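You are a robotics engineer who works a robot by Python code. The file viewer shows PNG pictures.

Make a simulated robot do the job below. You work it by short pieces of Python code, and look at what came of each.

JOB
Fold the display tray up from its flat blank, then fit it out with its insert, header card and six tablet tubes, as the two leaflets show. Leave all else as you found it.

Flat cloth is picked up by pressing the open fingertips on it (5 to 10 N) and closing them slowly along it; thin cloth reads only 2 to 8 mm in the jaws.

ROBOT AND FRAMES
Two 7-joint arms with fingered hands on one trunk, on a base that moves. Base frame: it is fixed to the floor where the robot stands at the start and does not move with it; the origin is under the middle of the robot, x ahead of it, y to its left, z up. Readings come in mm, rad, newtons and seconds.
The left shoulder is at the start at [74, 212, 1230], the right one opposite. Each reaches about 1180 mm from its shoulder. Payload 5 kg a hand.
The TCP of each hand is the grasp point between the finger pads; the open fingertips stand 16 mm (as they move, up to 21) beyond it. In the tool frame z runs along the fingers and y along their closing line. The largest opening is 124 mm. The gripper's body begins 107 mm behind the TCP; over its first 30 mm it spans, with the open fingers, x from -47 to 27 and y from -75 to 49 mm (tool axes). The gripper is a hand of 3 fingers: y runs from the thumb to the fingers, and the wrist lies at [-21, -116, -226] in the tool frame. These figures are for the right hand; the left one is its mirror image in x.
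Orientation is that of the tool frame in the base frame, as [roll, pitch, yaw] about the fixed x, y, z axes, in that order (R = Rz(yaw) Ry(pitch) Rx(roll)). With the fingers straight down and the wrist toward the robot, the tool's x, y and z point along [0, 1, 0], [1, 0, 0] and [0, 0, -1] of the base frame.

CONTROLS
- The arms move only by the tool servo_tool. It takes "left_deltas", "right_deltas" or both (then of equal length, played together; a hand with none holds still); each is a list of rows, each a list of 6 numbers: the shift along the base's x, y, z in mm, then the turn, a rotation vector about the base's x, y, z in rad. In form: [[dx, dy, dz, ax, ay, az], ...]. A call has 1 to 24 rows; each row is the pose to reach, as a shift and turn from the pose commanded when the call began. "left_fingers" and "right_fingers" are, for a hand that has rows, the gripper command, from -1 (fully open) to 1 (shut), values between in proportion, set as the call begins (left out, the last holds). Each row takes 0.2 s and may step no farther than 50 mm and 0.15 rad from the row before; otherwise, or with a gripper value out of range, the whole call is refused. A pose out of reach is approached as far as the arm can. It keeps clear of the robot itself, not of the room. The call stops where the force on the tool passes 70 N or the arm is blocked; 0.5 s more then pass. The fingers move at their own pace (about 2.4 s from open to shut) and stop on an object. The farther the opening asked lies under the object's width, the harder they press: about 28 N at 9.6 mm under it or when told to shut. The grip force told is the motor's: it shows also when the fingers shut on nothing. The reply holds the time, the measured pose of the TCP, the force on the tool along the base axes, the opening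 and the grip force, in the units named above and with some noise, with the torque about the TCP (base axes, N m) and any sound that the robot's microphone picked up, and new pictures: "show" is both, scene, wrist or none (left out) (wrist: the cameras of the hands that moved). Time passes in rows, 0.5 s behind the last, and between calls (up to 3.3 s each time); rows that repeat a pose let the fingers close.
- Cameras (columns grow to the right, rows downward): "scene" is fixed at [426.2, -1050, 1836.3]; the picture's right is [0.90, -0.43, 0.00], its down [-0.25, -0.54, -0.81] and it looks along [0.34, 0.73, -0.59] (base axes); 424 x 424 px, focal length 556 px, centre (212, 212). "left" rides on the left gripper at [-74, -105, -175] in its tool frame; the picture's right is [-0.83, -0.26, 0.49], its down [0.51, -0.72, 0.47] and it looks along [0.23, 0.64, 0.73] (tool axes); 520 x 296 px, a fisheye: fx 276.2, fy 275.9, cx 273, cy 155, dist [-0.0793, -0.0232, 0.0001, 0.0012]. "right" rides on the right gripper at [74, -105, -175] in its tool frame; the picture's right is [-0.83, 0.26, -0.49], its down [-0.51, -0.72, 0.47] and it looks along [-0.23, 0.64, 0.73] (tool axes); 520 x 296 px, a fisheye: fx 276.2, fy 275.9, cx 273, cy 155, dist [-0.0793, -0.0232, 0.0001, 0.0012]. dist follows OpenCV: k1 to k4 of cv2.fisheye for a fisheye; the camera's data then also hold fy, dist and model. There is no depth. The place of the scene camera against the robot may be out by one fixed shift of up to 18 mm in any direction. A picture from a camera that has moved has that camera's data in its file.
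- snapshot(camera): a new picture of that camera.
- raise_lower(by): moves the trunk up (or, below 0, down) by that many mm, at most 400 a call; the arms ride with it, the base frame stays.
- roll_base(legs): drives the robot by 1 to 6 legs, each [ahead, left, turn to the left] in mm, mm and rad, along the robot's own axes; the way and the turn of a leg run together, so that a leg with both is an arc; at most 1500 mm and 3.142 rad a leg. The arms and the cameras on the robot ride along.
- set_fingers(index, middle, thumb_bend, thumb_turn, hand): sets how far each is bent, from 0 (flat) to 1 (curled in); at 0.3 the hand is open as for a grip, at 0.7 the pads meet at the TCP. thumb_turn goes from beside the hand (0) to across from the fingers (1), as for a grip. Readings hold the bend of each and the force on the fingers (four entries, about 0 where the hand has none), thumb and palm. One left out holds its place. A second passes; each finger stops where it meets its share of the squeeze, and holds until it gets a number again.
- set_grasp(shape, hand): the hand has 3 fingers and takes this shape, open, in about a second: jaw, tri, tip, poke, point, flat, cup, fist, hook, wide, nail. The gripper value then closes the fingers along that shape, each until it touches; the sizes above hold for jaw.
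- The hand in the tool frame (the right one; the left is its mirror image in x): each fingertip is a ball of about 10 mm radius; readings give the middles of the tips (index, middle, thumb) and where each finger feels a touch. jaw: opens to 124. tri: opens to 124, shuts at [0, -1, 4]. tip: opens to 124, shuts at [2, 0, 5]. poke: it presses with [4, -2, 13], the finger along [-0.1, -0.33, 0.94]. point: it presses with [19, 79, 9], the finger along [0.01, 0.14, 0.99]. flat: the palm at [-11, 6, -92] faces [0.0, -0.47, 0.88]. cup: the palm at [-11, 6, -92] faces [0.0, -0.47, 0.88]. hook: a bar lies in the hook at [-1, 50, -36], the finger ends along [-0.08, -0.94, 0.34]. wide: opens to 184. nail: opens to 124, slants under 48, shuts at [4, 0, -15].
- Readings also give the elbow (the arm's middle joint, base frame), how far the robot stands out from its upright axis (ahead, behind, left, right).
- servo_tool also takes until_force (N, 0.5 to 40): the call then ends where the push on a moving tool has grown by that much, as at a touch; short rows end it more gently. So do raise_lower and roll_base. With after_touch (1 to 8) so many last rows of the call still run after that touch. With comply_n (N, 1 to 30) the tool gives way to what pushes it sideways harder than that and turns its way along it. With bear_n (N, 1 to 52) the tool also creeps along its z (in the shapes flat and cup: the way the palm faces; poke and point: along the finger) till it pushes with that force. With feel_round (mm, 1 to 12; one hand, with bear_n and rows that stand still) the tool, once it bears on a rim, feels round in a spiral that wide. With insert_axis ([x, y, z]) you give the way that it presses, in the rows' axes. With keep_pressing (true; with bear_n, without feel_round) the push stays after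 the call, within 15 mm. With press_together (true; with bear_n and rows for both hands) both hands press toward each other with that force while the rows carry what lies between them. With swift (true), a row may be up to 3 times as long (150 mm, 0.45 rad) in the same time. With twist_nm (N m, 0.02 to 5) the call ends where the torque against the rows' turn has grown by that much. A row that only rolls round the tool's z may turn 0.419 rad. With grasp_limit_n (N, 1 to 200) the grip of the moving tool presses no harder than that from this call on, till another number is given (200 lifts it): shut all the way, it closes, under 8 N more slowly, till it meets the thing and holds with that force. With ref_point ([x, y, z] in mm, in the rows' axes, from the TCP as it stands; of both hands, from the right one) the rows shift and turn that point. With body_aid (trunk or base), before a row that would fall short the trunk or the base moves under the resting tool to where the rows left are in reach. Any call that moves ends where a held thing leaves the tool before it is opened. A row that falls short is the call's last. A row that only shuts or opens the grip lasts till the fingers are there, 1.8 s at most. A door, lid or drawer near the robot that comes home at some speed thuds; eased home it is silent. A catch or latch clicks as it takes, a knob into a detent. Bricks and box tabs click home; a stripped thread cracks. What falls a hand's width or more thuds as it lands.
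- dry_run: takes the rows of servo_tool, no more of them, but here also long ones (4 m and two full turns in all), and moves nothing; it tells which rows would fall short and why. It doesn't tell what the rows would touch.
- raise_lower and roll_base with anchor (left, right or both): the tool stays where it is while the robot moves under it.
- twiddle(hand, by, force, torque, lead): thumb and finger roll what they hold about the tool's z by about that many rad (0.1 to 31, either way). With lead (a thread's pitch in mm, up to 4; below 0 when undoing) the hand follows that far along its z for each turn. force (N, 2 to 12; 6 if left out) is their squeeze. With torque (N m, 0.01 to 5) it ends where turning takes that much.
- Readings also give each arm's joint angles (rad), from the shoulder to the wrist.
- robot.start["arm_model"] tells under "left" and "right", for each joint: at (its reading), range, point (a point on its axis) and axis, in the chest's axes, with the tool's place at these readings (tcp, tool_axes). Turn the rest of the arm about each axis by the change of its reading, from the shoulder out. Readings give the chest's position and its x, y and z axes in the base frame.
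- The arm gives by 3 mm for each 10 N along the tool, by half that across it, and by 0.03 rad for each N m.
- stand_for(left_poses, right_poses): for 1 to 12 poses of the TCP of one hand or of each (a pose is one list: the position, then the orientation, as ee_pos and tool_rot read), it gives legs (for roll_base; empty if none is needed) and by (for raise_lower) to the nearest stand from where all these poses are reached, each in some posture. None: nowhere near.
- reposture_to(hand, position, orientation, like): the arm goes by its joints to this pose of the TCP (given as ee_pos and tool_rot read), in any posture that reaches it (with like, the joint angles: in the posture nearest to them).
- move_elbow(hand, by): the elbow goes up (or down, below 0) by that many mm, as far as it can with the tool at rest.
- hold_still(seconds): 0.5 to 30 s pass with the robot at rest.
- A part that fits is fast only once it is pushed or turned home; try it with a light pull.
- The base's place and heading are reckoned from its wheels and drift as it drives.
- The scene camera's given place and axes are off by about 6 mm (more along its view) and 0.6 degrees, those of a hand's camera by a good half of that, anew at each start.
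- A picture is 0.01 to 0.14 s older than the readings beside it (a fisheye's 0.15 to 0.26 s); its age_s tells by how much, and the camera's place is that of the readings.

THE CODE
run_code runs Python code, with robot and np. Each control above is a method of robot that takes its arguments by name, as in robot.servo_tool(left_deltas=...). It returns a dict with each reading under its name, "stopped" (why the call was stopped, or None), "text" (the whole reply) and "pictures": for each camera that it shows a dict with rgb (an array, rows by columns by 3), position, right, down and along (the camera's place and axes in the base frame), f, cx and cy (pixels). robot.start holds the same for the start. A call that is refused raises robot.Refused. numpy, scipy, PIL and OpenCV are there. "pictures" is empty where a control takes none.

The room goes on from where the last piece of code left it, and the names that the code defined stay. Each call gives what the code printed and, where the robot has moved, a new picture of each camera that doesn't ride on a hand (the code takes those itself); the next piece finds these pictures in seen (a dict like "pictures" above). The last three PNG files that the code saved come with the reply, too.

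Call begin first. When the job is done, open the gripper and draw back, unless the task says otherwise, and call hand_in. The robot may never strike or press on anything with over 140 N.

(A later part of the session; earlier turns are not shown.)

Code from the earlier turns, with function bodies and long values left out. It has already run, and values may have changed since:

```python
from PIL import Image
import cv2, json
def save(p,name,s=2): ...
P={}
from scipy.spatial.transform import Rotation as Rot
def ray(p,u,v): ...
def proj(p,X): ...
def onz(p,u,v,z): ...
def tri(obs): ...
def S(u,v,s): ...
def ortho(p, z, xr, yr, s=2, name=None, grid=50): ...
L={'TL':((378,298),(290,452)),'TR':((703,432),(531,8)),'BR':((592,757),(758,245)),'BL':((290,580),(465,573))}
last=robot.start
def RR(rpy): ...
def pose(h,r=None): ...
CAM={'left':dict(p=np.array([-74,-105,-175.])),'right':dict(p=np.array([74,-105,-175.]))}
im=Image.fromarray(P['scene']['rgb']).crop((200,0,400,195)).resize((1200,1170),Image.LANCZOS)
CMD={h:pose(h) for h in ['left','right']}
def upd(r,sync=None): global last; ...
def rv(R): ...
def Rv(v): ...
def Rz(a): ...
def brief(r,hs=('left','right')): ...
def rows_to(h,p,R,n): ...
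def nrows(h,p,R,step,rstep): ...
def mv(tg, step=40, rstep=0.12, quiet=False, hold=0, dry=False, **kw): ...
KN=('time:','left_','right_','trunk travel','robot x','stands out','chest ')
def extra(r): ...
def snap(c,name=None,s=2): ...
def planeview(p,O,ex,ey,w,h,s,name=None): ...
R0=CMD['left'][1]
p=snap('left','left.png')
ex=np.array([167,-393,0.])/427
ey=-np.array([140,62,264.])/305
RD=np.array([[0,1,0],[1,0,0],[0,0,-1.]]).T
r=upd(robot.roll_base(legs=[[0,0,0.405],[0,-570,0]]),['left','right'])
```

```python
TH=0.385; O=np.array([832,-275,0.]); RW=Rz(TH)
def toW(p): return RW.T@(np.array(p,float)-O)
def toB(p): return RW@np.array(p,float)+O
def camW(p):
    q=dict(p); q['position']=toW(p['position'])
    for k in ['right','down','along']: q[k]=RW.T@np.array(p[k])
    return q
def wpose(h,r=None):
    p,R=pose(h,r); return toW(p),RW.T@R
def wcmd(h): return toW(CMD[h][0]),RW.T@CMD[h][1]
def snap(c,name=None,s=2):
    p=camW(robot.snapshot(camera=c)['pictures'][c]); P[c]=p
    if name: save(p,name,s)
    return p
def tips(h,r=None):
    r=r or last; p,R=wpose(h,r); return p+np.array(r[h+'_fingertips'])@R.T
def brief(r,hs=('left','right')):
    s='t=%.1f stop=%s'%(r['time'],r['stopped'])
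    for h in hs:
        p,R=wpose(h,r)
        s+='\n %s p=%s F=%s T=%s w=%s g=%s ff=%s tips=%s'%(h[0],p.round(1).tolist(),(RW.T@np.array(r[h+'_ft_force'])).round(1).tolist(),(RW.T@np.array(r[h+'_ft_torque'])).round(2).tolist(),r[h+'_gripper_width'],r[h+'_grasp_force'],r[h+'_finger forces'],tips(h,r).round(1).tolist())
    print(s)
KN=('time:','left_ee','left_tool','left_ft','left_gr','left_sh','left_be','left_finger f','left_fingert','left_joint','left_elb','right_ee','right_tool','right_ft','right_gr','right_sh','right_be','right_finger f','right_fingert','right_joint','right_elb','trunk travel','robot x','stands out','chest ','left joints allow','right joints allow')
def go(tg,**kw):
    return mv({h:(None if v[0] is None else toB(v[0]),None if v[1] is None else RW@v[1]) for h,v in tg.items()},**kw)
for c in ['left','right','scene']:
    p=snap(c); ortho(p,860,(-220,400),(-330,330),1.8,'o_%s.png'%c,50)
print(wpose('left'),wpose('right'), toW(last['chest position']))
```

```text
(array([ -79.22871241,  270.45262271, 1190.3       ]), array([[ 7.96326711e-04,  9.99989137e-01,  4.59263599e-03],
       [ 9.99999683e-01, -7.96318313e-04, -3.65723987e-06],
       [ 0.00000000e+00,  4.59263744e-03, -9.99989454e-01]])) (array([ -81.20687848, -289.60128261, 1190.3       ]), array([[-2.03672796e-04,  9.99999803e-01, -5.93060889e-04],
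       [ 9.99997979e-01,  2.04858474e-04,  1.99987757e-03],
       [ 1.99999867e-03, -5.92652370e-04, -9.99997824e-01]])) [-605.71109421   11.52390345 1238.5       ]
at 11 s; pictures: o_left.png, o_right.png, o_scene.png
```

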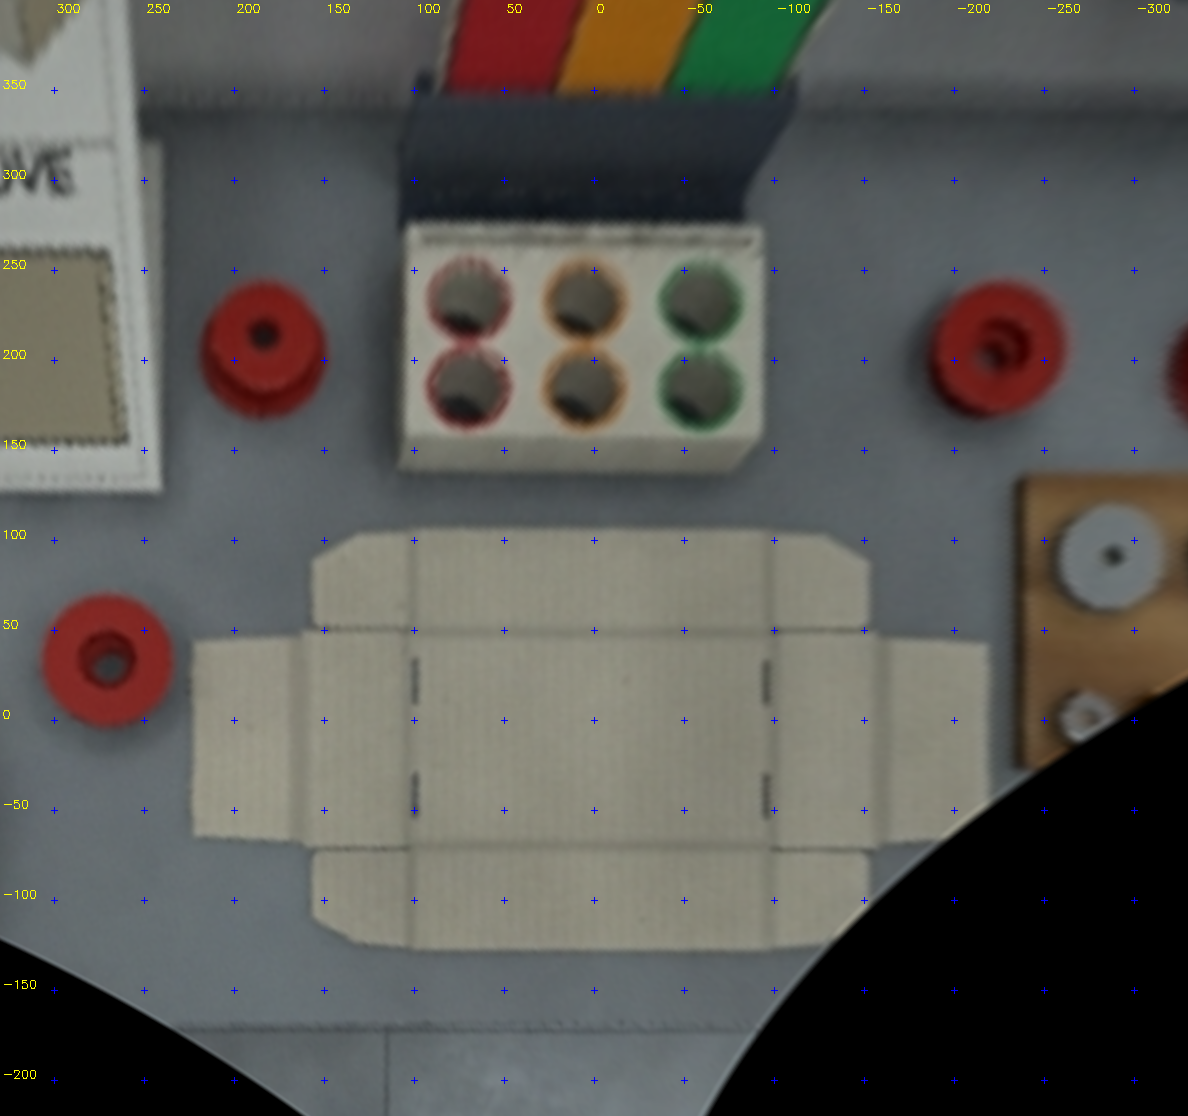

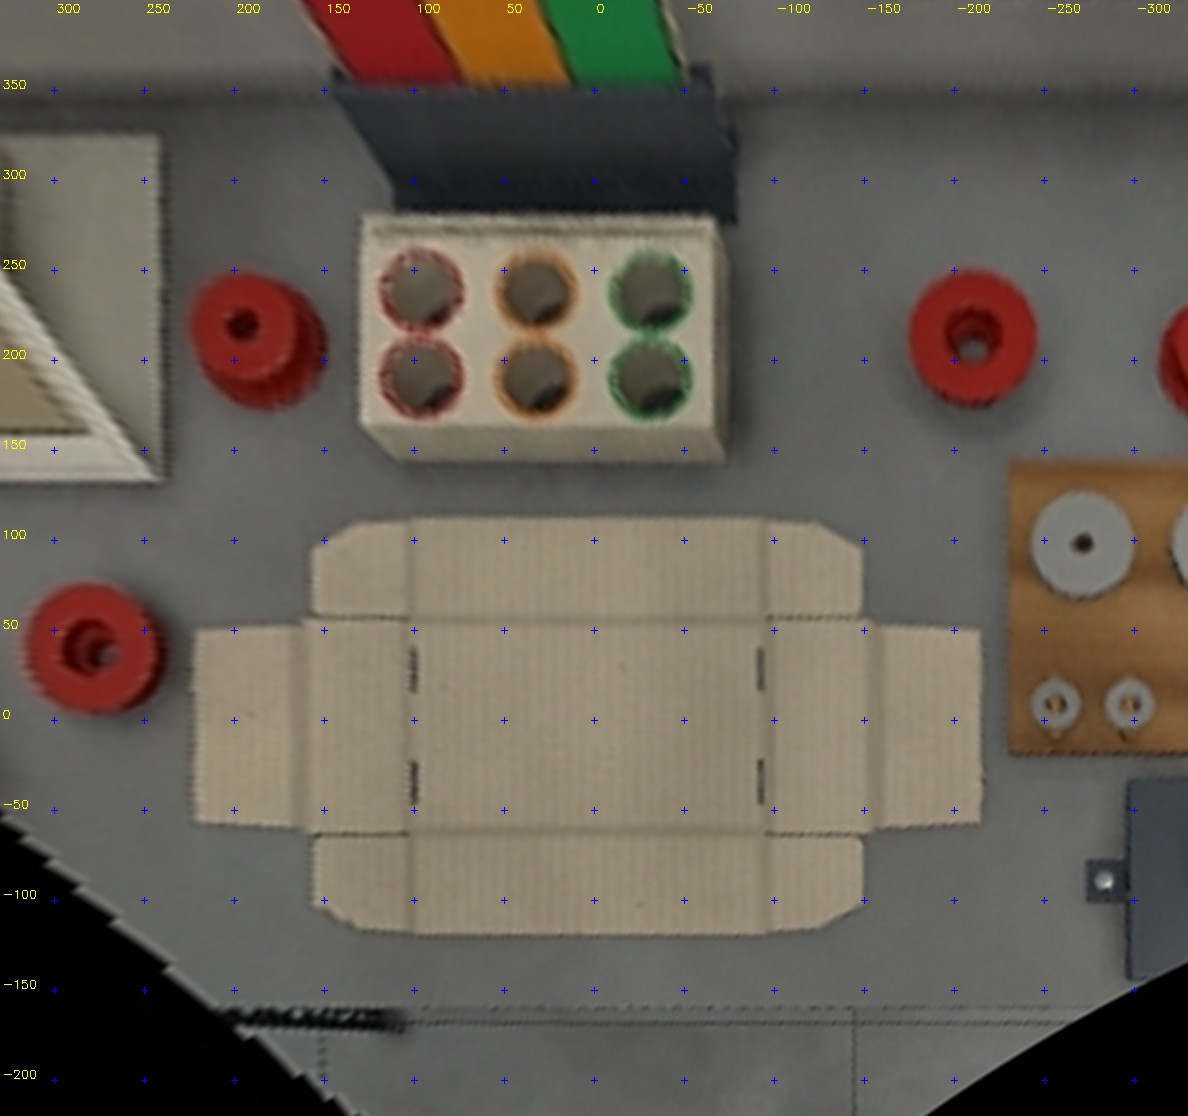

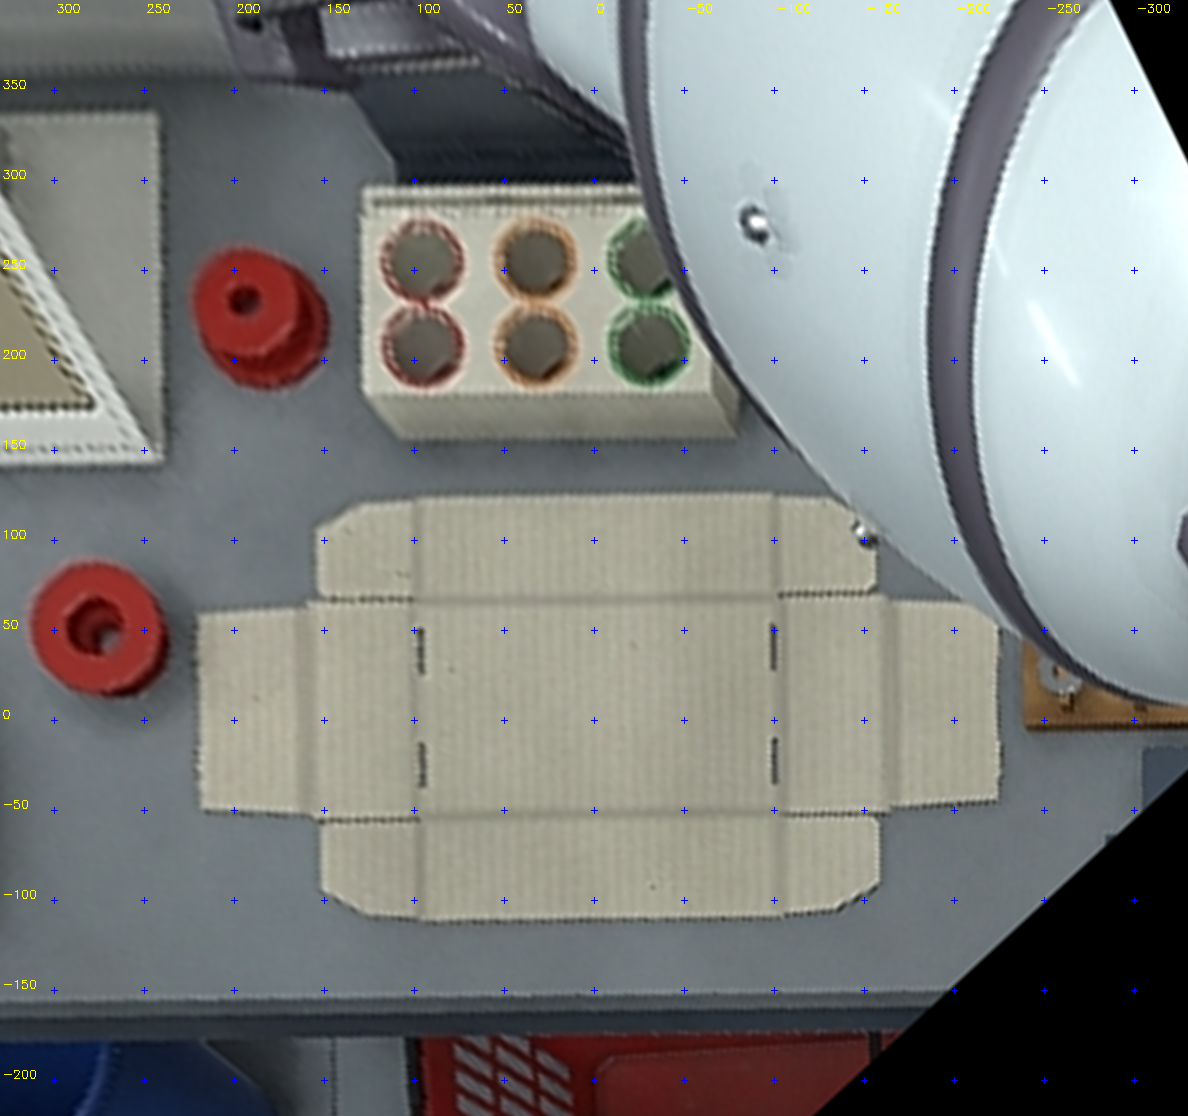

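```python
def shape(h,s):
    r=upd(robot.set_grasp(shape=s,hand=h)); return r
def fing(h,g,n=3,**kw):
    r=upd(robot.servo_tool(**{h+'_deltas':[[0]*6]*n,h+'_fingers':g},**kw)); return r
def setf(h,**kw):
    r=upd(robot.set_fingers(hand=h,**kw)); return r
r=go({'left':([-60,150,1100],RD),'right':([60,-30,1130],RD)})
r=shape('right','nail'); print(r['right_bend'],r['right_fingertips'],r['right_gripper_width'],extra(r))
snap('left','a.png')
for g in [-0.5,0,0.2,0.4,0.6,0.8,1]:
    r=fing('right',g,4); print(g,r['right_bend'],r['right_fingertips'],r['right_gripper_width'],r['right_grasp_force'])
    if g==0.4: snap('left','b.png'); snap('right','c.png')
```

```text
t=13.5 stop=None
 l p=[-58.8, 149.6, 1099.8] F=[-0.9, 0.5, 0.2] T=[0.02, 0.0, 0.0] w=123.8 g=0.0 ff=[0.0, 0.0, 0.0, 0.0, 0.1, 0.0] tips=[[12.0, 140.7, 1095.1], [12.3, 165.0, 1094.7], [-130.7, 149.6, 1097.4]]
 r p=[60.2, -30.2, 1129.0] F=[0.6, -0.2, -0.3] T=[0.0, 0.0, -0.03] w=123.8 g=0.0 ff=[0.0, 0.0, 0.0, 0.0, 0.0, 0.0] tips=[[131.4, -21.8, 1125.1], [132.5, -45.9, 1124.0], [-11.2, -30.0, 1127.0]]
[0.31, 0.92, 0.3, 0.97] [[0.3, 70.7, 2.6], [-12.7, -4.9, -55.0], [0.2, -71.4, 2.0]] 115.8 
-0.5 [0.4, 0.93, 0.4, 0.98] [[0.7, 55.2, 5.4], [-12.9, -4.2, -56.2], [0.2, -57.5, 3.2]] 92.5 0.0
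0 [0.53, 0.93, 0.45, 1.0] [[0.7, 41.1, -2.9], [-12.7, -4.4, -57.1], [0.4, -41.3, -4.4]] 62.1 0.0
0.2 [0.63, 0.93, 0.43, 1.0] [[2.8, 34.2, -12.9], [-13.3, -3.8, -56.0], [2.0, -35.4, -14.5]] 49.4 0.1
0.4 [0.69, 0.93, 0.5, 1.0] [[4.1, 29.0, -14.1], [-12.3, -5.0, -57.3], [3.6, -28.9, -16.5]] 37.2 0.1
0.6 [0.72, 0.93, 0.5, 1.0] [[5.9, 22.6, -14.6], [-12.3, -5.0, -57.3], [3.4, -23.3, -15.5]] 25.7 0.0
0.8 [0.73, 0.93, 0.5, 1.0] [[5.1, 16.7, -14.9], [-12.3, -5.0, -57.3], [3.2, -17.5, -17.1]] 13.8 0.0
1 [0.76, 0.98, 0.55, 1.0] [[6.8, 4.5, -14.7], [-13.5, -4.5, -66.5], [3.1, -8.2, -16.4]] 0.0 28.4
at 27 s; pictures: scene, a.png, b.png, c.png
```

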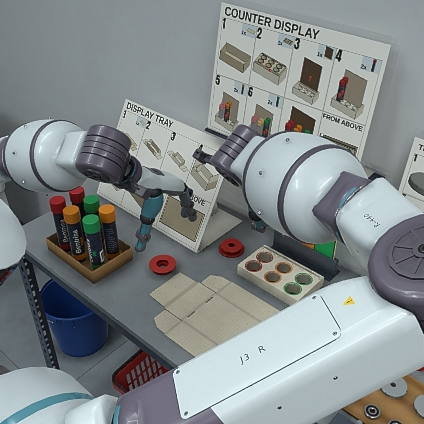

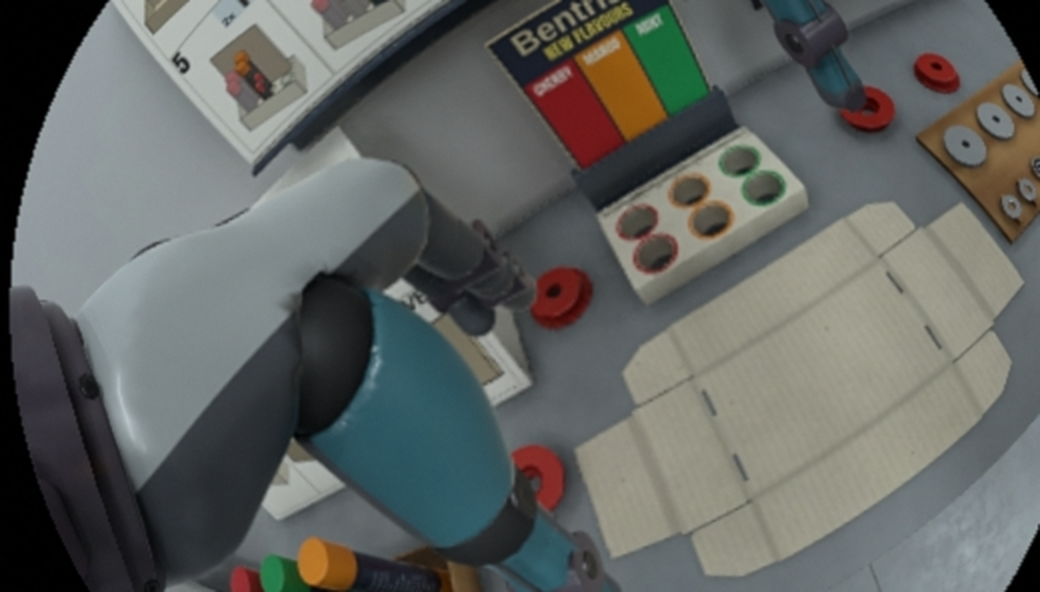

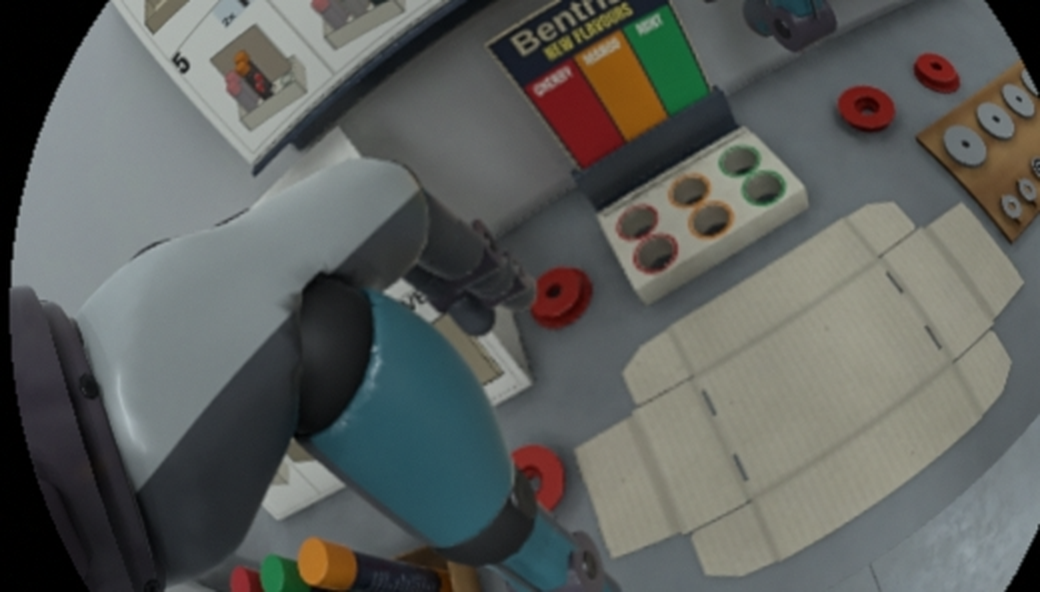

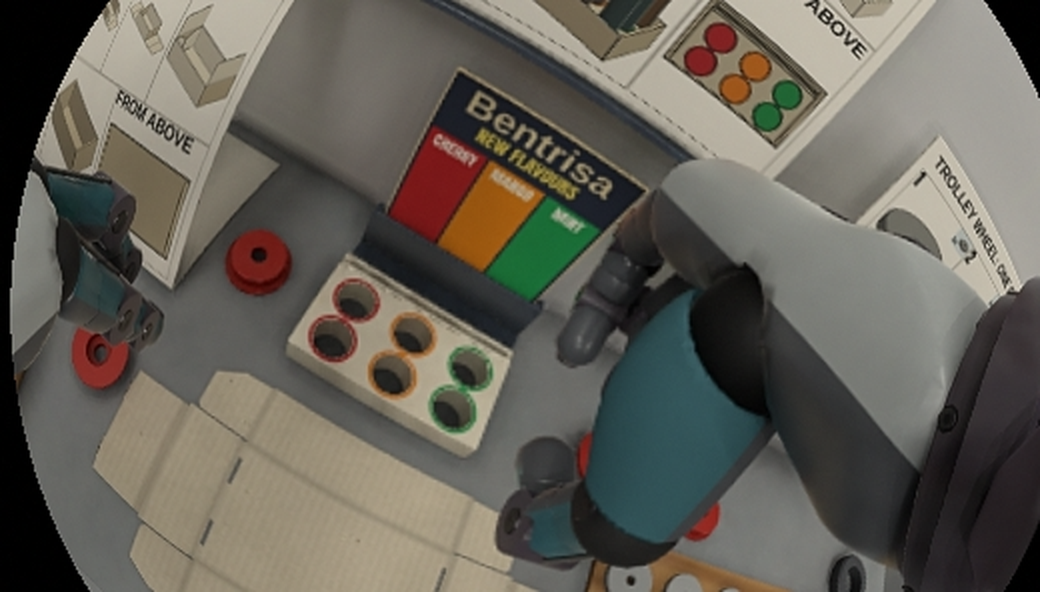

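```python
fing('right',0.3,4)
shape('left','fist')
def Rx(a): return Rv([a,0,0])
def Ry(a): return Rv([0,a,0])
r=go({'left':([-10,90,1010],Rx(-1.0)@RD),'right':([-20,-70,1040],RD)})
print(r['left_joint angles'],toW(r['left_elbow']))
robot.hold_still(seconds=0.5)
p=snap('left','a.png')
uv=proj(p,tips('right')); print(uv)
def crop(p,c,w,h,s,name):
    u,v=c; Image.fromarray(p['rgb']).crop((int(u-w/2),int(v-h/2),int(u+w/2),int(v+h/2))).resize((w*s,h*s),Image.BICUBIC).save(name)
crop(p,(uv[0]+uv[2])/2,160,140,7,'b.png')
```

```text
t=35.3 stop=None
 l p=[-10.1, 88.9, 1008.1] F=[-0.5, 0.1, -0.8] T=[0.01, 0.01, 0.02] w=0.1 g=0.0 ff=[0.0, 0.0, 0.0, 0.1, 0.1, 0.1] tips=[[-16.4, 142.5, 1053.8], [-18.9, 154.6, 1034.1], [10.5, 93.5, 1043.4]]
 r p=[-21.9, -70.2, 1040.2] F=[0.9, 0.6, 0.3] T=[-0.03, 0.01, 0.02] w=42.1 g=0.1 ff=[0.0, 0.0, 0.0, 0.0, 0.0, 0.0] tips=[[9.6, -66.4, 1054.4], [-26.4, -82.8, 1096.5], [-53.1, -67.3, 1056.1]]
[1.208, 1.075, -0.866, 2.204, 1.03, -0.611, 1.421] [-401.17436828  629.44074879 1058.7       ]
[[405.32688451 170.91597136]
 [451.71986859 171.03200584]
 [433.36730331 215.13525874]]
at 36 s; pictures: scene, a.png, b.png
```

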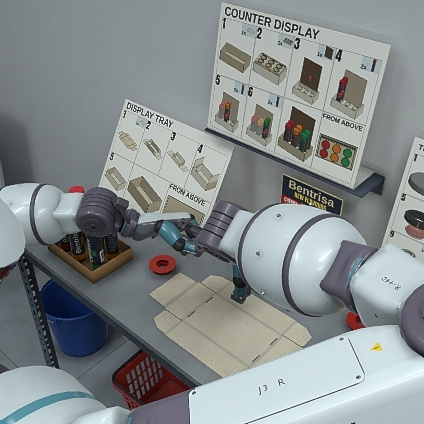

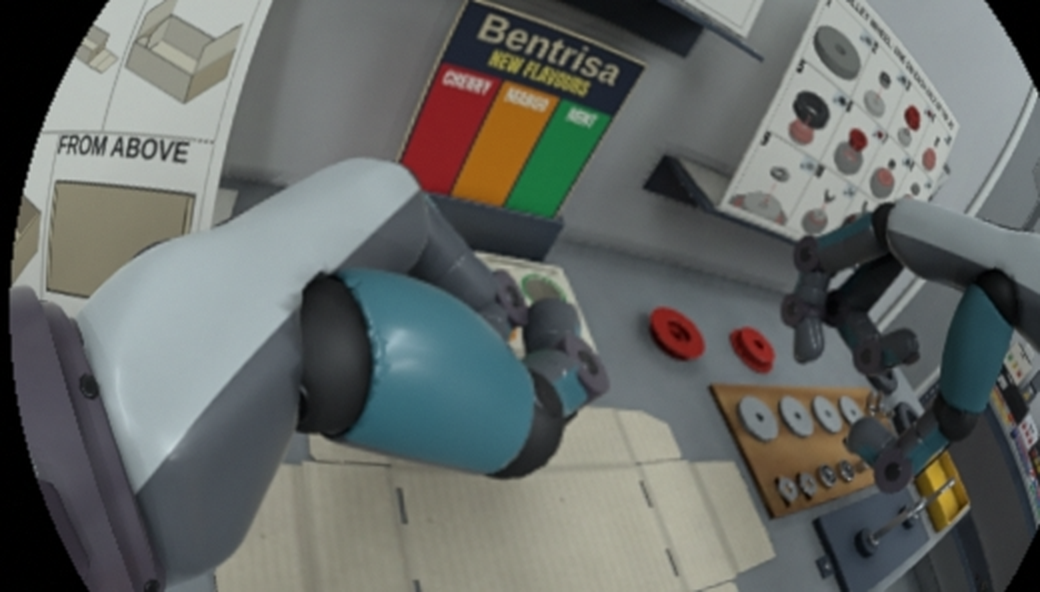

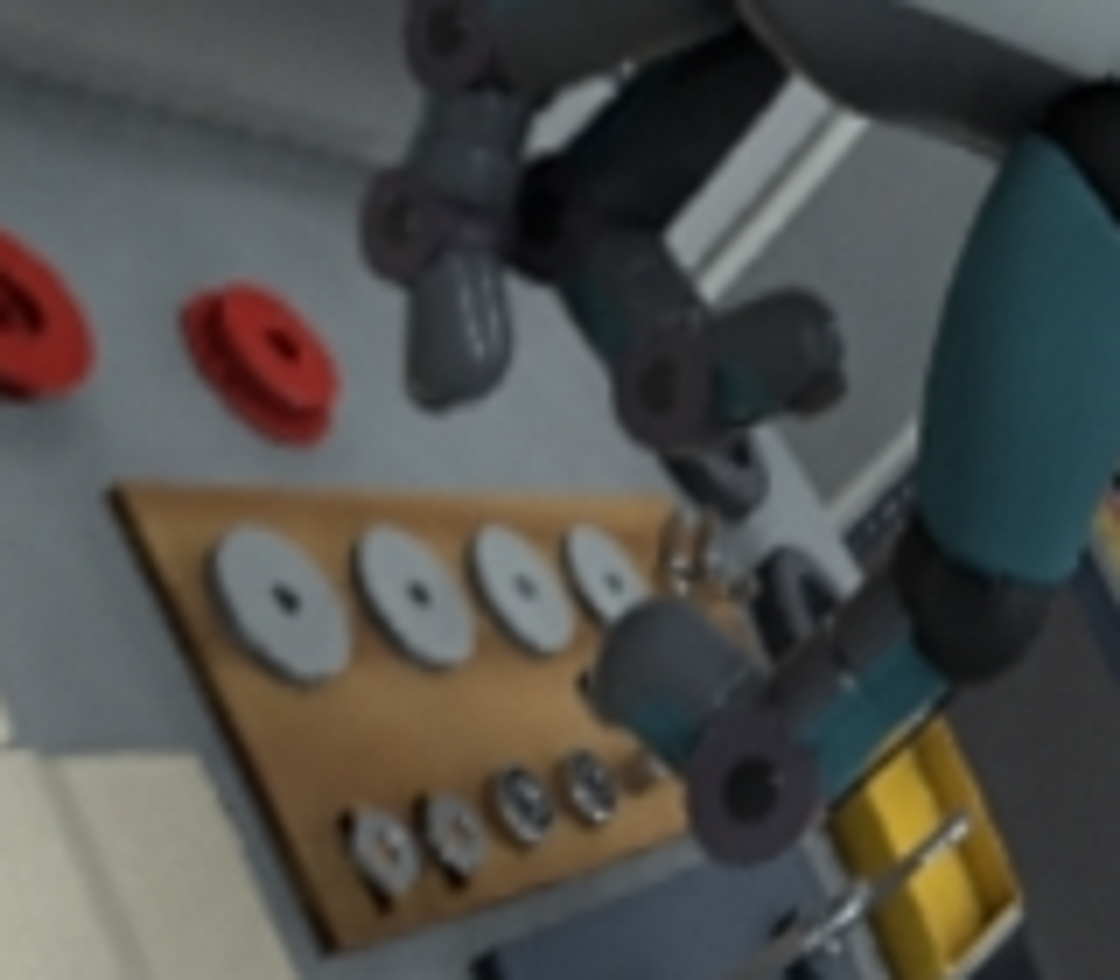

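```python
def gridview(p,O_,ex,ey,w,h,s,name=None,g=10,marks=None):
    im=np.ascontiguousarray(planeview(p,O_,ex,ey,w,h,s))
    for a in np.arange(0,w,g):
        for b in np.arange(0,h,g): cv2.circle(im,(int(a*s),int(b*s)),1,(255,255,0),-1)
    if marks is not None:
        for m in marks:
            d=np.array(m)-np.array(O_); cv2.circle(im,(int(d@np.array(ex)*s),int(d@np.array(ey)*s)),int(10*s),(255,0,0),1)
    if name: Image.fromarray(im).save(name)
    return im
gridview(p,[-100,-67,1150],[1,0,0],[0,0,-1],170,130,6,'a.png',marks=tips('right'))
VIEWS=[]
def rec(h):
    robot.hold_still(seconds=0.5); r=upd(robot.snapshot(camera=h)); p=camW(r['pictures'][h]); P[h]=p
    VIEWS.append((h,p,wpose(h,r))); return p
go({'left':([-20,150,1100],RD),'right':([-20,-150,1100],RD)},quiet=True)
shape('right','fist')
for tl,tr in [(([-10,170,1080],RD),([-10,-170,1080],RD)),(([-20,130,1000],RD),([-20,-130,1000],RD)),(([70,130,1020],Rz(-0.6)@RD),([70,-130,1020],Rz(0.6)@RD)),(([0,130,1100],Ry(0.4)@RD),([0,-130,1100],Ry(0.4)@RD)),(([-120,120,1020],Rz(0.3)@Ry(-0.3)@RD),([-120,-120,1020],Rz(-0.3)@Ry(-0.3)@RD))]:
    go({'left':tl,'right':tr},quiet=True); rec('left'); rec('right')
def sheet(ims,cols,name):
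    h=max(i.shape[0] for i in ims); w=max(i.shape[1] for i in ims); rows=(len(ims)+cols-1)//cols
    S_=np.zeros((h*rows,w*cols,3),np.uint8)
    for k,i in enumerate(ims): S_[k//cols*h:k//cols*h+i.shape[0],k%cols*w:k%cols*w+i.shape[1]]=i
    Image.fromarray(S_).save(name)
sheet([ortho(v[1],860,(-180,150),(-260,260),1.1) for v in VIEWS],2,'b.png')
```

```text
Traceback (most recent call last):
  File "code10", line 19, in <module>
    go({'left':tl,'right':tr},quiet=True); rec('left'); rec('right')
                                           ~~~^^^^^^^^
  File "code10", line 15, in rec
    VIEWS.append((h,p,wpose(h,r))); return p
                      ~~~~~^^^^^
  File "code7", line 10, in wpose
    p,R=pose(h,r); return toW(p),RW.T@R
        ~~~~^^^^^
  File "code4", line 10, in pose
    return np.array(r[h+'_ee_pos'],float),RR(r[h+'_tool_rot'])
                    ~^^^^^^^^^^^^^
KeyError: 'left_ee_pos'
at 42 s; pictures: scene, a.png
```

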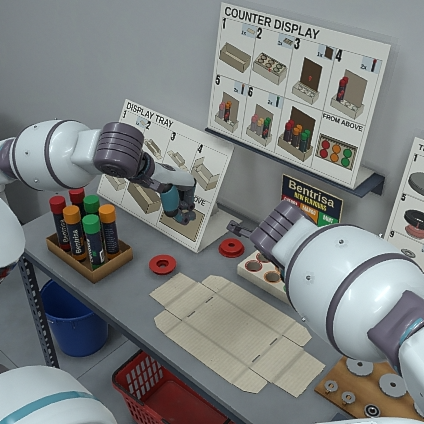

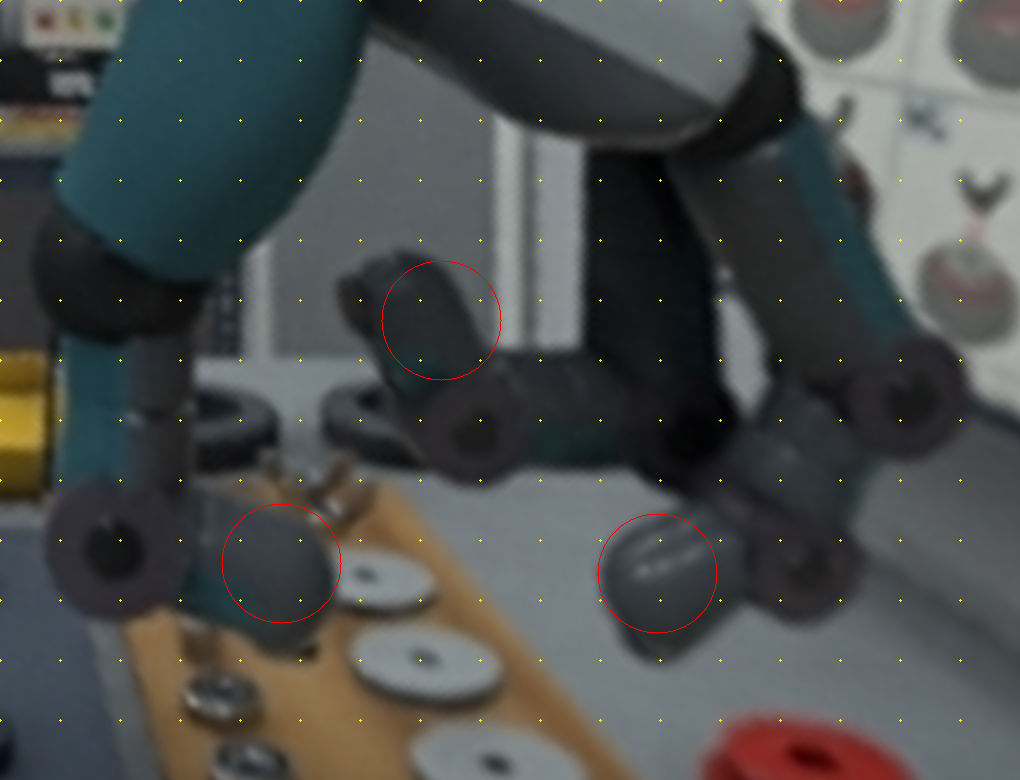

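```python
def still(t=0.5):
    return upd(robot.hold_still(seconds=t))
def rec(h,wait=True):
    if wait: still()
    p=snap(h); VIEWS.append((h,p,wpose(h))); return p
still()
for tl,tr in [(([-10,170,1080],RD),([-10,-170,1080],RD)),(([-20,130,1000],RD),([-20,-130,1000],RD)),(([70,130,1020],Rz(-0.6)@RD),([70,-130,1020],Rz(0.6)@RD)),(([0,130,1100],Ry(0.4)@RD),([0,-130,1100],Ry(0.4)@RD)),(([-120,120,1050],Rz(0.3)@Ry(-0.2)@RD),([-120,-120,1050],Rz(-0.3)@Ry(-0.2)@RD))]:
    r=go({'left':tl,'right':tr},quiet=True); rec('left'); rec('right',False)
def sheet(ims,cols,name):
    h=max(i.shape[0] for i in ims); w=max(i.shape[1] for i in ims); rows=(len(ims)+cols-1)//cols
    S_=np.zeros((h*rows,w*cols,3),np.uint8)
    for k,i in enumerate(ims): S_[k//cols*h:k//cols*h+i.shape[0],k%cols*w:k%cols*w+i.shape[1]]=i
    Image.fromarray(S_).save(name)
sheet([ortho(v[1],860,(-180,150),(-260,260),1.1) for v in VIEWS],2,'b.png')
brief(last)
```

```text
>> left_mean force: [-0.08, 0.16, -0.14] | right_mean force: [0.23, 0.19, 0.22]
  >> left hand out of reach, approached as far as the arm can: row 6 (row 6: joint 4 at its end (1 is at the shoulder); short by 12.0 mm and 0.052 rad) | right hand out of reach, approached as far as the arm can: row 6 (row 6: joint 4 at its end (1 is at the shoulder); short by 18.0 mm and 0.087 rad) | stops so far: 1, the hardest at 138 N | stopped in row 6 (right hand): the force on the tool passed its limit at 138 N (the readings are from after the stop); the commanded pose is now the measured one
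t=52.2 stop=None
 l p=[-102.4, 119.1, 1055.7] F=[-0.6, -0.9, 0.1] T=[-0.03, 0.04, 0.02] w=0.1 g=0.2 ff=[0.1, 0.0, 0.0, 0.0, 0.0, 0.0] tips=[[-114.4, 105.9, 1124.1], [-122.6, 127.7, 1123.4], [-78.6, 97.0, 1080.9]]
 r p=[-101.9, -120.3, 1056.5] F=[-0.0, 0.2, -0.5] T=[0.04, 0.0, 0.02] w=0.1 g=0.0 ff=[0.1, 0.0, 0.0, 0.0, 0.0, 0.0] tips=[[-114.1, -108.6, 1125.2], [-120.9, -129.9, 1124.1], [-78.3, -98.6, 1081.5]]
at 52 s; hardest force stop 138 N; pictures: scene, b.png
```

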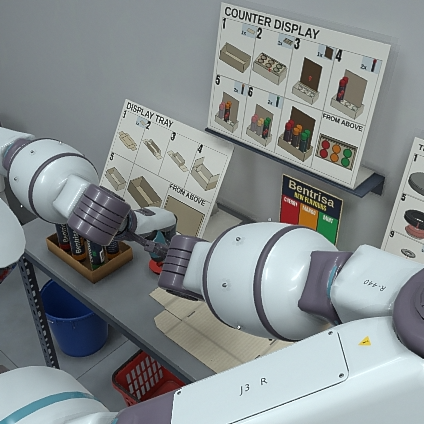

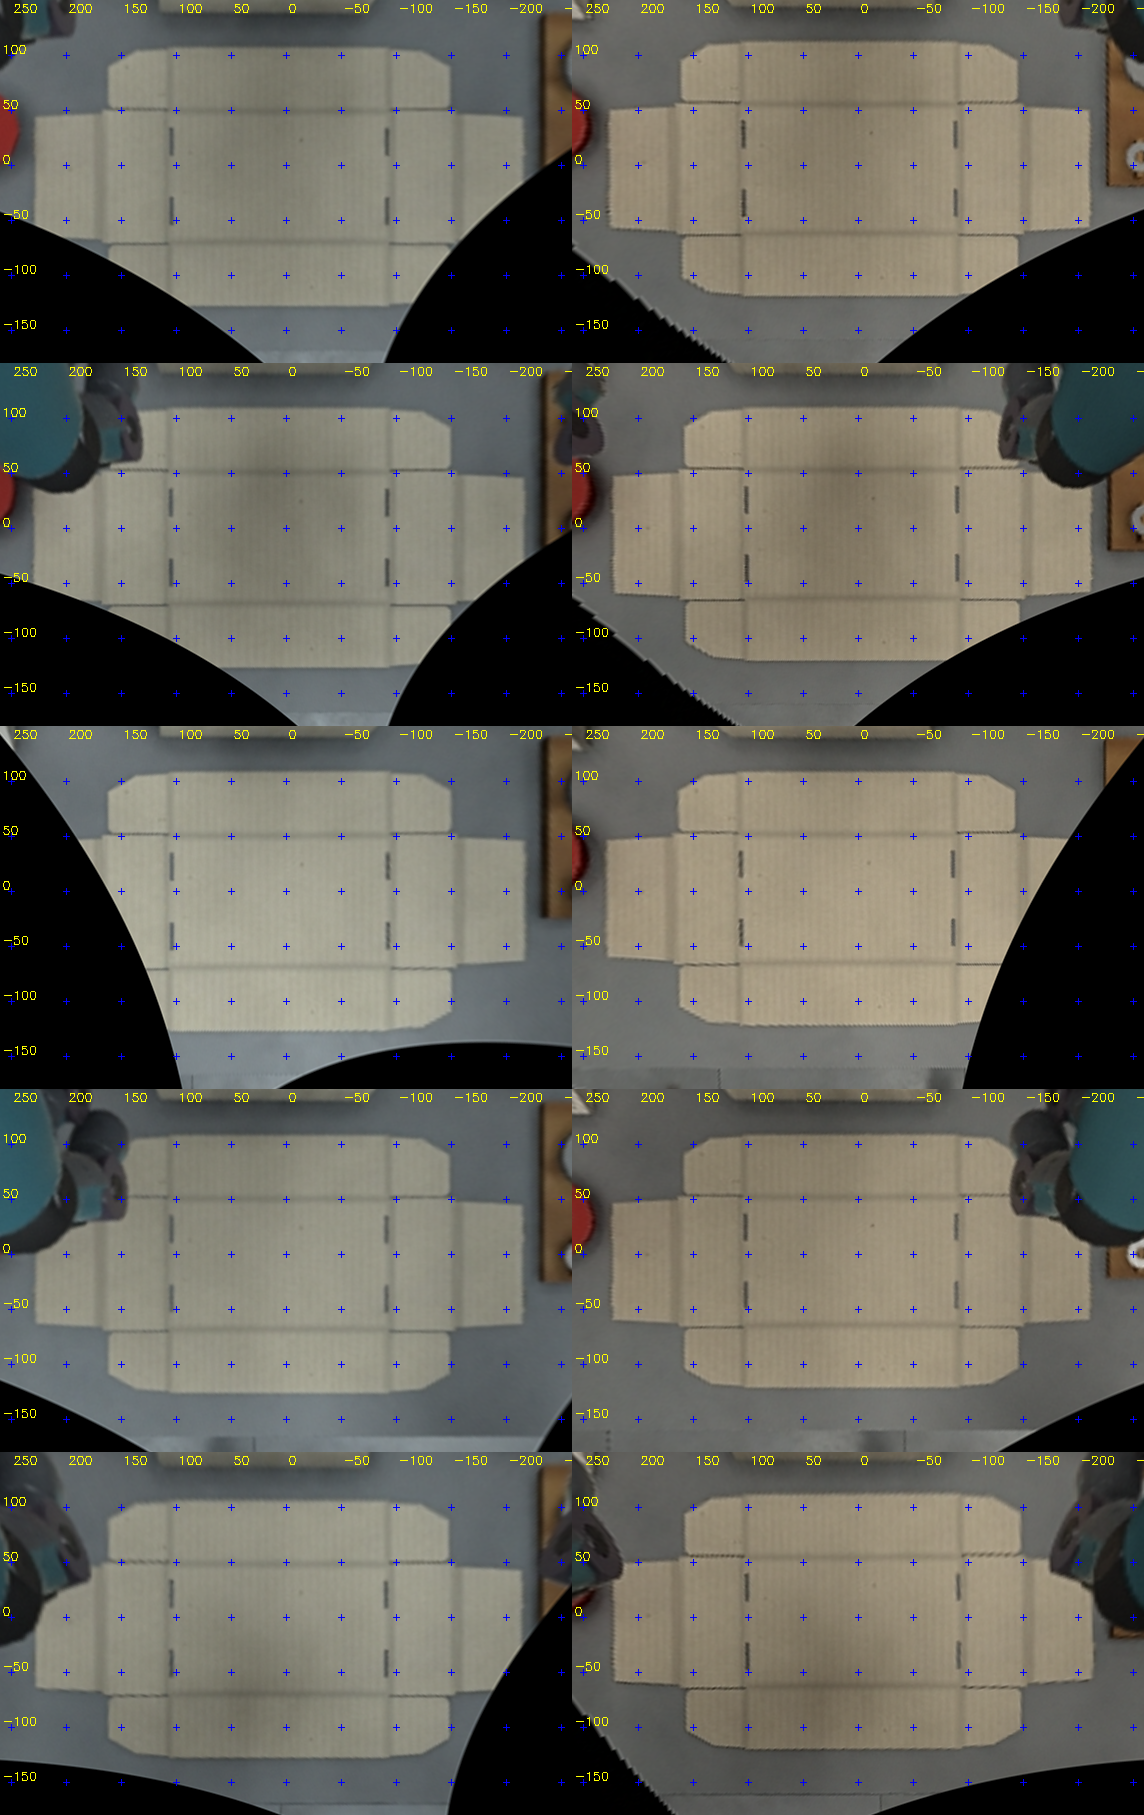

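```python
def spheres(h,p,R,tp=None):
    m=1 if h=='right' else -1
    L=[('cam',[74*m,-105,-175],35),('cam2',[45*m,-105,-180],35),('wrist',[-21*m,-116,-226],70),('w2',[-15*m,-75,-175],50),('palm',[-10*m,-30,-130],42),('kn',[-8*m,25,-100],35),('th',[0,-55,-80],22)]
    out=[(n,p+R@np.array(c,float),r) for n,c,r in L]
    tp=np.array(last[h+'_fingertips']) if tp is None else tp
    for i,t in enumerate(tp):
        out.append(('tip%d'%i,p+R@t,12))
    return out
def clear(pl,pr):
    A=spheres('left',*pl); B=spheres('right',*pr)
    return min((np.linalg.norm(a[1]-b[1])-a[2]-b[2],a[0],b[0]) for a in A for b in B)
print(clear(wpose('left'),wpose('right')), P['left']['position'],P['right']['position'])
class Unsafe(Exception): pass
def interp(a,b,t): return a[0]+(b[0]-a[0])*t, Rv(rv(b[1]@a[1].T)*t)@a[1]
def go(tg,minclear=15,check=True,**kw):
    cur={h:wcmd(h) for h in CMD}
    T={h:(np.array(cur[h][0] if v[0] is None else v[0],float),cur[h][1] if v[1] is None else v[1]) for h,v in tg.items()}
    end={**cur,**T}
    cs=[clear(interp(cur['left'],end['left'],t),interp(cur['right'],end['right'],t)) for t in np.linspace(0,1,9)]
    c=min(cs)
    if c[0]<min(minclear,cs[0][0]-1): raise Unsafe('hand clearance %s'%(c,))
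    B={h:(toB(v[0]),RW@v[1]) for h,v in T.items()}
    if check:
        n=min(24,max(nrows(h,p,R,30,0.1) for h,(p,R) in B.items()))
        d=robot.dry_run(**{h+'_deltas':rows_to(h,p,R,n) for h,(p,R) in B.items()})
        global DRY; DRY=d
        if 'short' in d['text'] and not okdry(d): raise Unsafe(d['text'])
    kw.setdefault('step',25); kw.setdefault('rstep',0.09)
    return mv(B,**kw)
d=robot.dry_run(left_deltas=[[0,30,0,0,0,0]],right_deltas=[[0,-30,0,0,0,0]]); print(d)
d=robot.dry_run(left_deltas=[[-200,-80,0,0,0,0]]); print(d)
```

```text
(np.float64(-36.69889103871334), 'cam', 'cam') [-206.14441713   16.09780381 1215.8       ] [-204.88910402  -18.61464625 1218.6       ]
{'stopped': None, 'text': 'right hand would fall short: row 1 (row 1: joint 4 at its end (1 is at the shoulder); short by 21.0 mm and 0.0 rad; the last pose is in reach with the trunk moved by 50.0 mm; with body_aid the robot looks for a place from which the rows are in reach)\nleft fingertips at the last pose, as now bent (base frame): [[685.0, -189.0, 1124.0], [669.0, -173.0, 1123.0], [721.0, -185.0, 1080.0]]\nright fingertips at the last pose, as now bent (base frame): [[767.0, -449.0, 1126.0], [768.0, -471.0, 1126.0], [796.0, -426.0, 1083.0]]', 'right hand would fall short': 'row 1 (row 1: joint 4 at its end (1 is at the shoulder); short by 21.0 mm and 0.0 rad; the last pose is in reach with the trunk moved by 50.0 mm; with body_aid the robot looks for a place from which the rows are in reach)', 'left fingertips at the last pose, as now bent (base frame)': [[685.0, -189.0, 1124.0], [669.0, -173.0, 1123.0], [721.0, -185.0, 1080.0]], 'right fingertips at the last pose, as now bent (base frame)': [[767.0, -449.0, 1126.0], [768.0, -471.0, 1126.0], [796.0, -426.0, 1083.0]], 'pictures': {}}
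{'stopped': None, 'text': 'left hand would fall short: row 1 (row 1: joint 4 at its end (1 is at the shoulder); short by 206.0 mm and 0.0 rad; the last pose is in reach with the trunk moved by -400.0 mm; with body_aid the robot looks for a place from which the rows are in reach)\nleft fingertips at the last pose, as now bent (base frame): [[485.0, -299.0, 1124.0], [469.0, -283.0, 1123.0], [521.0, -295.0, 1080.0]]', 'left hand would fall short': 'row 1 (row 1: joint 4 at its end (1 is at the shoulder); short by 206.0 mm and 0.0 rad; the last pose is in reach with the trunk moved by -400.0 mm; with body_aid the robot looks for a place from which the rows are in reach)', 'left fingertips at the last pose, as now bent (base frame)': [[485.0, -299.0, 1124.0], [469.0, -283.0, 1123.0], [521.0, -295.0, 1080.0]], 'pictures': {}}
at 52 s; pictures: scene
```

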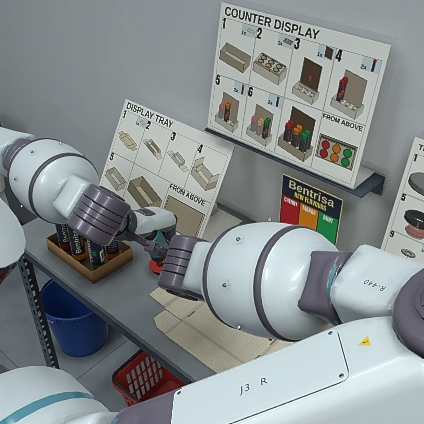

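```python
def okdry(d): return False
r=go({'left':([-70,150,1060],None),'right':([-70,-150,1060],None)},step=8)
r=go({'left':([-20,200,1080],RD),'right':([-20,-200,1080],RD)})
# template matching in ortho views for calibration
feats=[(21,101),(-42,101),(21,-93),(-42,-93),(105,128),(105,-121),(89,156),(89,-149),(50,156),(50,-149),(-70,156),(-70,-149),(44,225),(44,-216),(-64,225),(-64,-216),(-108,156),(-108,-149),(23,-15)]
def orth(p,z,c,hw,s=3):
    return cv2.cvtColor(ortho(p,z,(c[0]-hw,c[0]+hw),(c[1]-hw,c[1]+hw),s,None,0),cv2.COLOR_RGB2GRAY).astype(np.float32)
ref=VIEWS[6][1]
OBS=[]
for j,f in enumerate(feats):
    T=orth(ref,860,f,18 if j<4 else 12)
    if T.min()<5: continue
    for i,(h,p,ps) in enumerate(VIEWS):
        hw=(18 if j<4 else 12)+10
        I=orth(p,860,f,hw)
        if (I<3).mean()>0.0: continue
        M=cv2.matchTemplate(I,T,cv2.TM_CCOEFF_NORMED); _,mx,_,loc=cv2.minMaxLoc(M)
        if mx<0.85: continue
        X=np.array([f[0]+10-loc[1]/3,f[1]+10-loc[0]/3,860.]); OBS.append((i,j,proj(p,X)))
print(len(OBS))
from scipy.optimize import least_squares
def corr(p,ps,c):
    # c: 6-vector correction in tool frame
    q=dict(p); R=ps[1]; dR=R@Rv(c[3:])@R.T
    q['position']=p['position']+R@c[:3]
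    for k in ['right','down','along']: q[k]=dR@p[k]
    return q
def res(x):
    cs={'left':x[:6],'right':x[6:12]}; z=x[12]; F=x[13:13+2*len(feats)].reshape(-1,2); N=x[13+2*len(feats):].reshape(-1,6)
    cams=[corr(p,ps,cs[h]+N[i]) for i,(h,p,ps) in enumerate(VIEWS)]
    r=[(proj(cams[i],[*F[j],z])-uv)/0.3 for i,j,uv in OBS]
    pr=np.r_[[3]*3,[0.006]*3]
    return np.r_[np.ravel(r),x[:6]/pr,x[6:12]/pr,((F-feats)/50).ravel(),(N/np.r_[[0.5]*3,[0.0015]*3]).ravel()]
x0=np.r_[np.zeros(12),860,np.ravel(feats),np.zeros(6*len(VIEWS))]
sol=least_squares(res,x0,loss='soft_l1',x_scale='jac'); x=sol.x
print(x[:6].round(4),x[6:12].round(4),x[12]); print((x[13:13+2*len(feats)].reshape(-1,2)-feats).round(1)); print(np.std(sol.fun[:2*len(OBS)])*0.3)
print(x[13+2*len(feats):].reshape(-1,6).round(4))
```

```text
t=54.3 stop=None
 l p=[-71.9, 149.1, 1061.7] F=[-1.5, 0.5, 0.6] T=[-0.0, -0.03, -0.02] w=0.1 g=0.0 ff=[0.0, 0.1, 0.0, 0.0, 0.0, 0.1] tips=[[-83.8, 136.0, 1130.2], [-92.0, 157.7, 1129.4], [-48.0, 127.1, 1086.9]]
 r p=[-69.9, -151.2, 1059.7] F=[-0.5, 0.5, -0.5] T=[-0.02, 0.01, -0.01] w=0.1 g=0.1 ff=[0.0, 0.0, 0.0, 0.0, 0.0, 0.1] tips=[[-82.1, -139.5, 1128.4], [-88.9, -160.8, 1127.3], [-46.3, -129.5, 1084.7]]
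  >> stops so far: 1, the hardest at 138 N
t=56.3 stop=None
 l p=[-22.1, 200.2, 1079.8] F=[-0.0, 0.4, -0.6] T=[0.04, -0.02, 0.03] w=0.1 g=0.0 ff=[0.0, 0.1, 0.0, 0.0, 0.1, 0.1] tips=[[-28.3, 190.4, 1149.6], [-30.8, 213.5, 1149.2], [-1.6, 172.8, 1102.6]]
 r p=[-20.6, -200.4, 1081.1] F=[0.7, 0.1, -0.2] T=[0.03, 0.02, 0.03] w=0.1 g=0.0 ff=[0.0, 0.1, 0.1, 0.0, 0.1, 0.0] tips=[[-27.8, -192.1, 1151.0], [-29.3, -214.4, 1150.0], [-0.3, -173.7, 1104.1]]
  >> stops so far: 1, the hardest at 138 N
130
[-1.4456e+00  1.7453e+00  3.7155e+00  1.5000e-03 -2.8000e-03 -3.5000e-03] [-3.3600e-02 -3.8720e+00 -4.7732e+00  5.6000e-03 -4.4000e-03 -9.0000e-04] 861.9112819908779
[[-2.  -2.4]
 [-1.3 -2.5]
 [-0.8  0.2]
 [ 0.2 -0.1]
 [-3.1 -2.4]
 [-1.7  1.2]
 [-3.2  6.9]
 [-1.4  1.3]
 [-2.4 -2.9]
 [-0.9  1. ]
 [-0.7 -3.5]
 [ 0.6  0.3]
 [-2.7 -3.9]
 [-0.4  2. ]
 [-1.  -4.4]
 [ 0.9  1.4]
 [ 0.1 -3.7]
 [ 1.   0.4]
 [-1.2 -0.8]]
0.7044297555454921
[[-1.118e-01  2.117e-01  2.710e-01 -3.000e-04 -0.000e+00 -1.000e-04]
 [-1.753e-01 -1.939e-01  2.810e-01  1.200e-03 -1.800e-03 -8.000e-04]
 [ 3.080e-02 -3.002e-01  1.710e-02  1.200e-03  3.000e-04 -1.000e-04]
 [ 1.811e-01 -5.980e-02 -3.901e-01 -3.000e-04  1.400e-03  6.000e-04]
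 [-5.960e-02  1.993e-01  2.980e-01  2.000e-04  3.000e-04  1.500e-03]
 [-2.242e-01  9.900e-02  1.427e-01  1.000e-04 -1.500e-03 -6.000e-04]
 [ 7.960e-02 -2.153e-01 -3.620e-02  4.000e-04 -2.000e-04 -6.000e-04]
 [ 3.730e-02  2.130e-01 -1.740e-02 -1.100e-03  1.000e-04 -1.000e-04]
 [ 2.270e-02  1.202e-01 -7.184e-01 -2.100e-03 -7.000e-04 -5.000e-04]
 [ 1.707e-01 -1.224e-01 -1.321e-01  4.000e-04  1.100e-03  9.000e-04]]
at 56 s; pictures: scene
```

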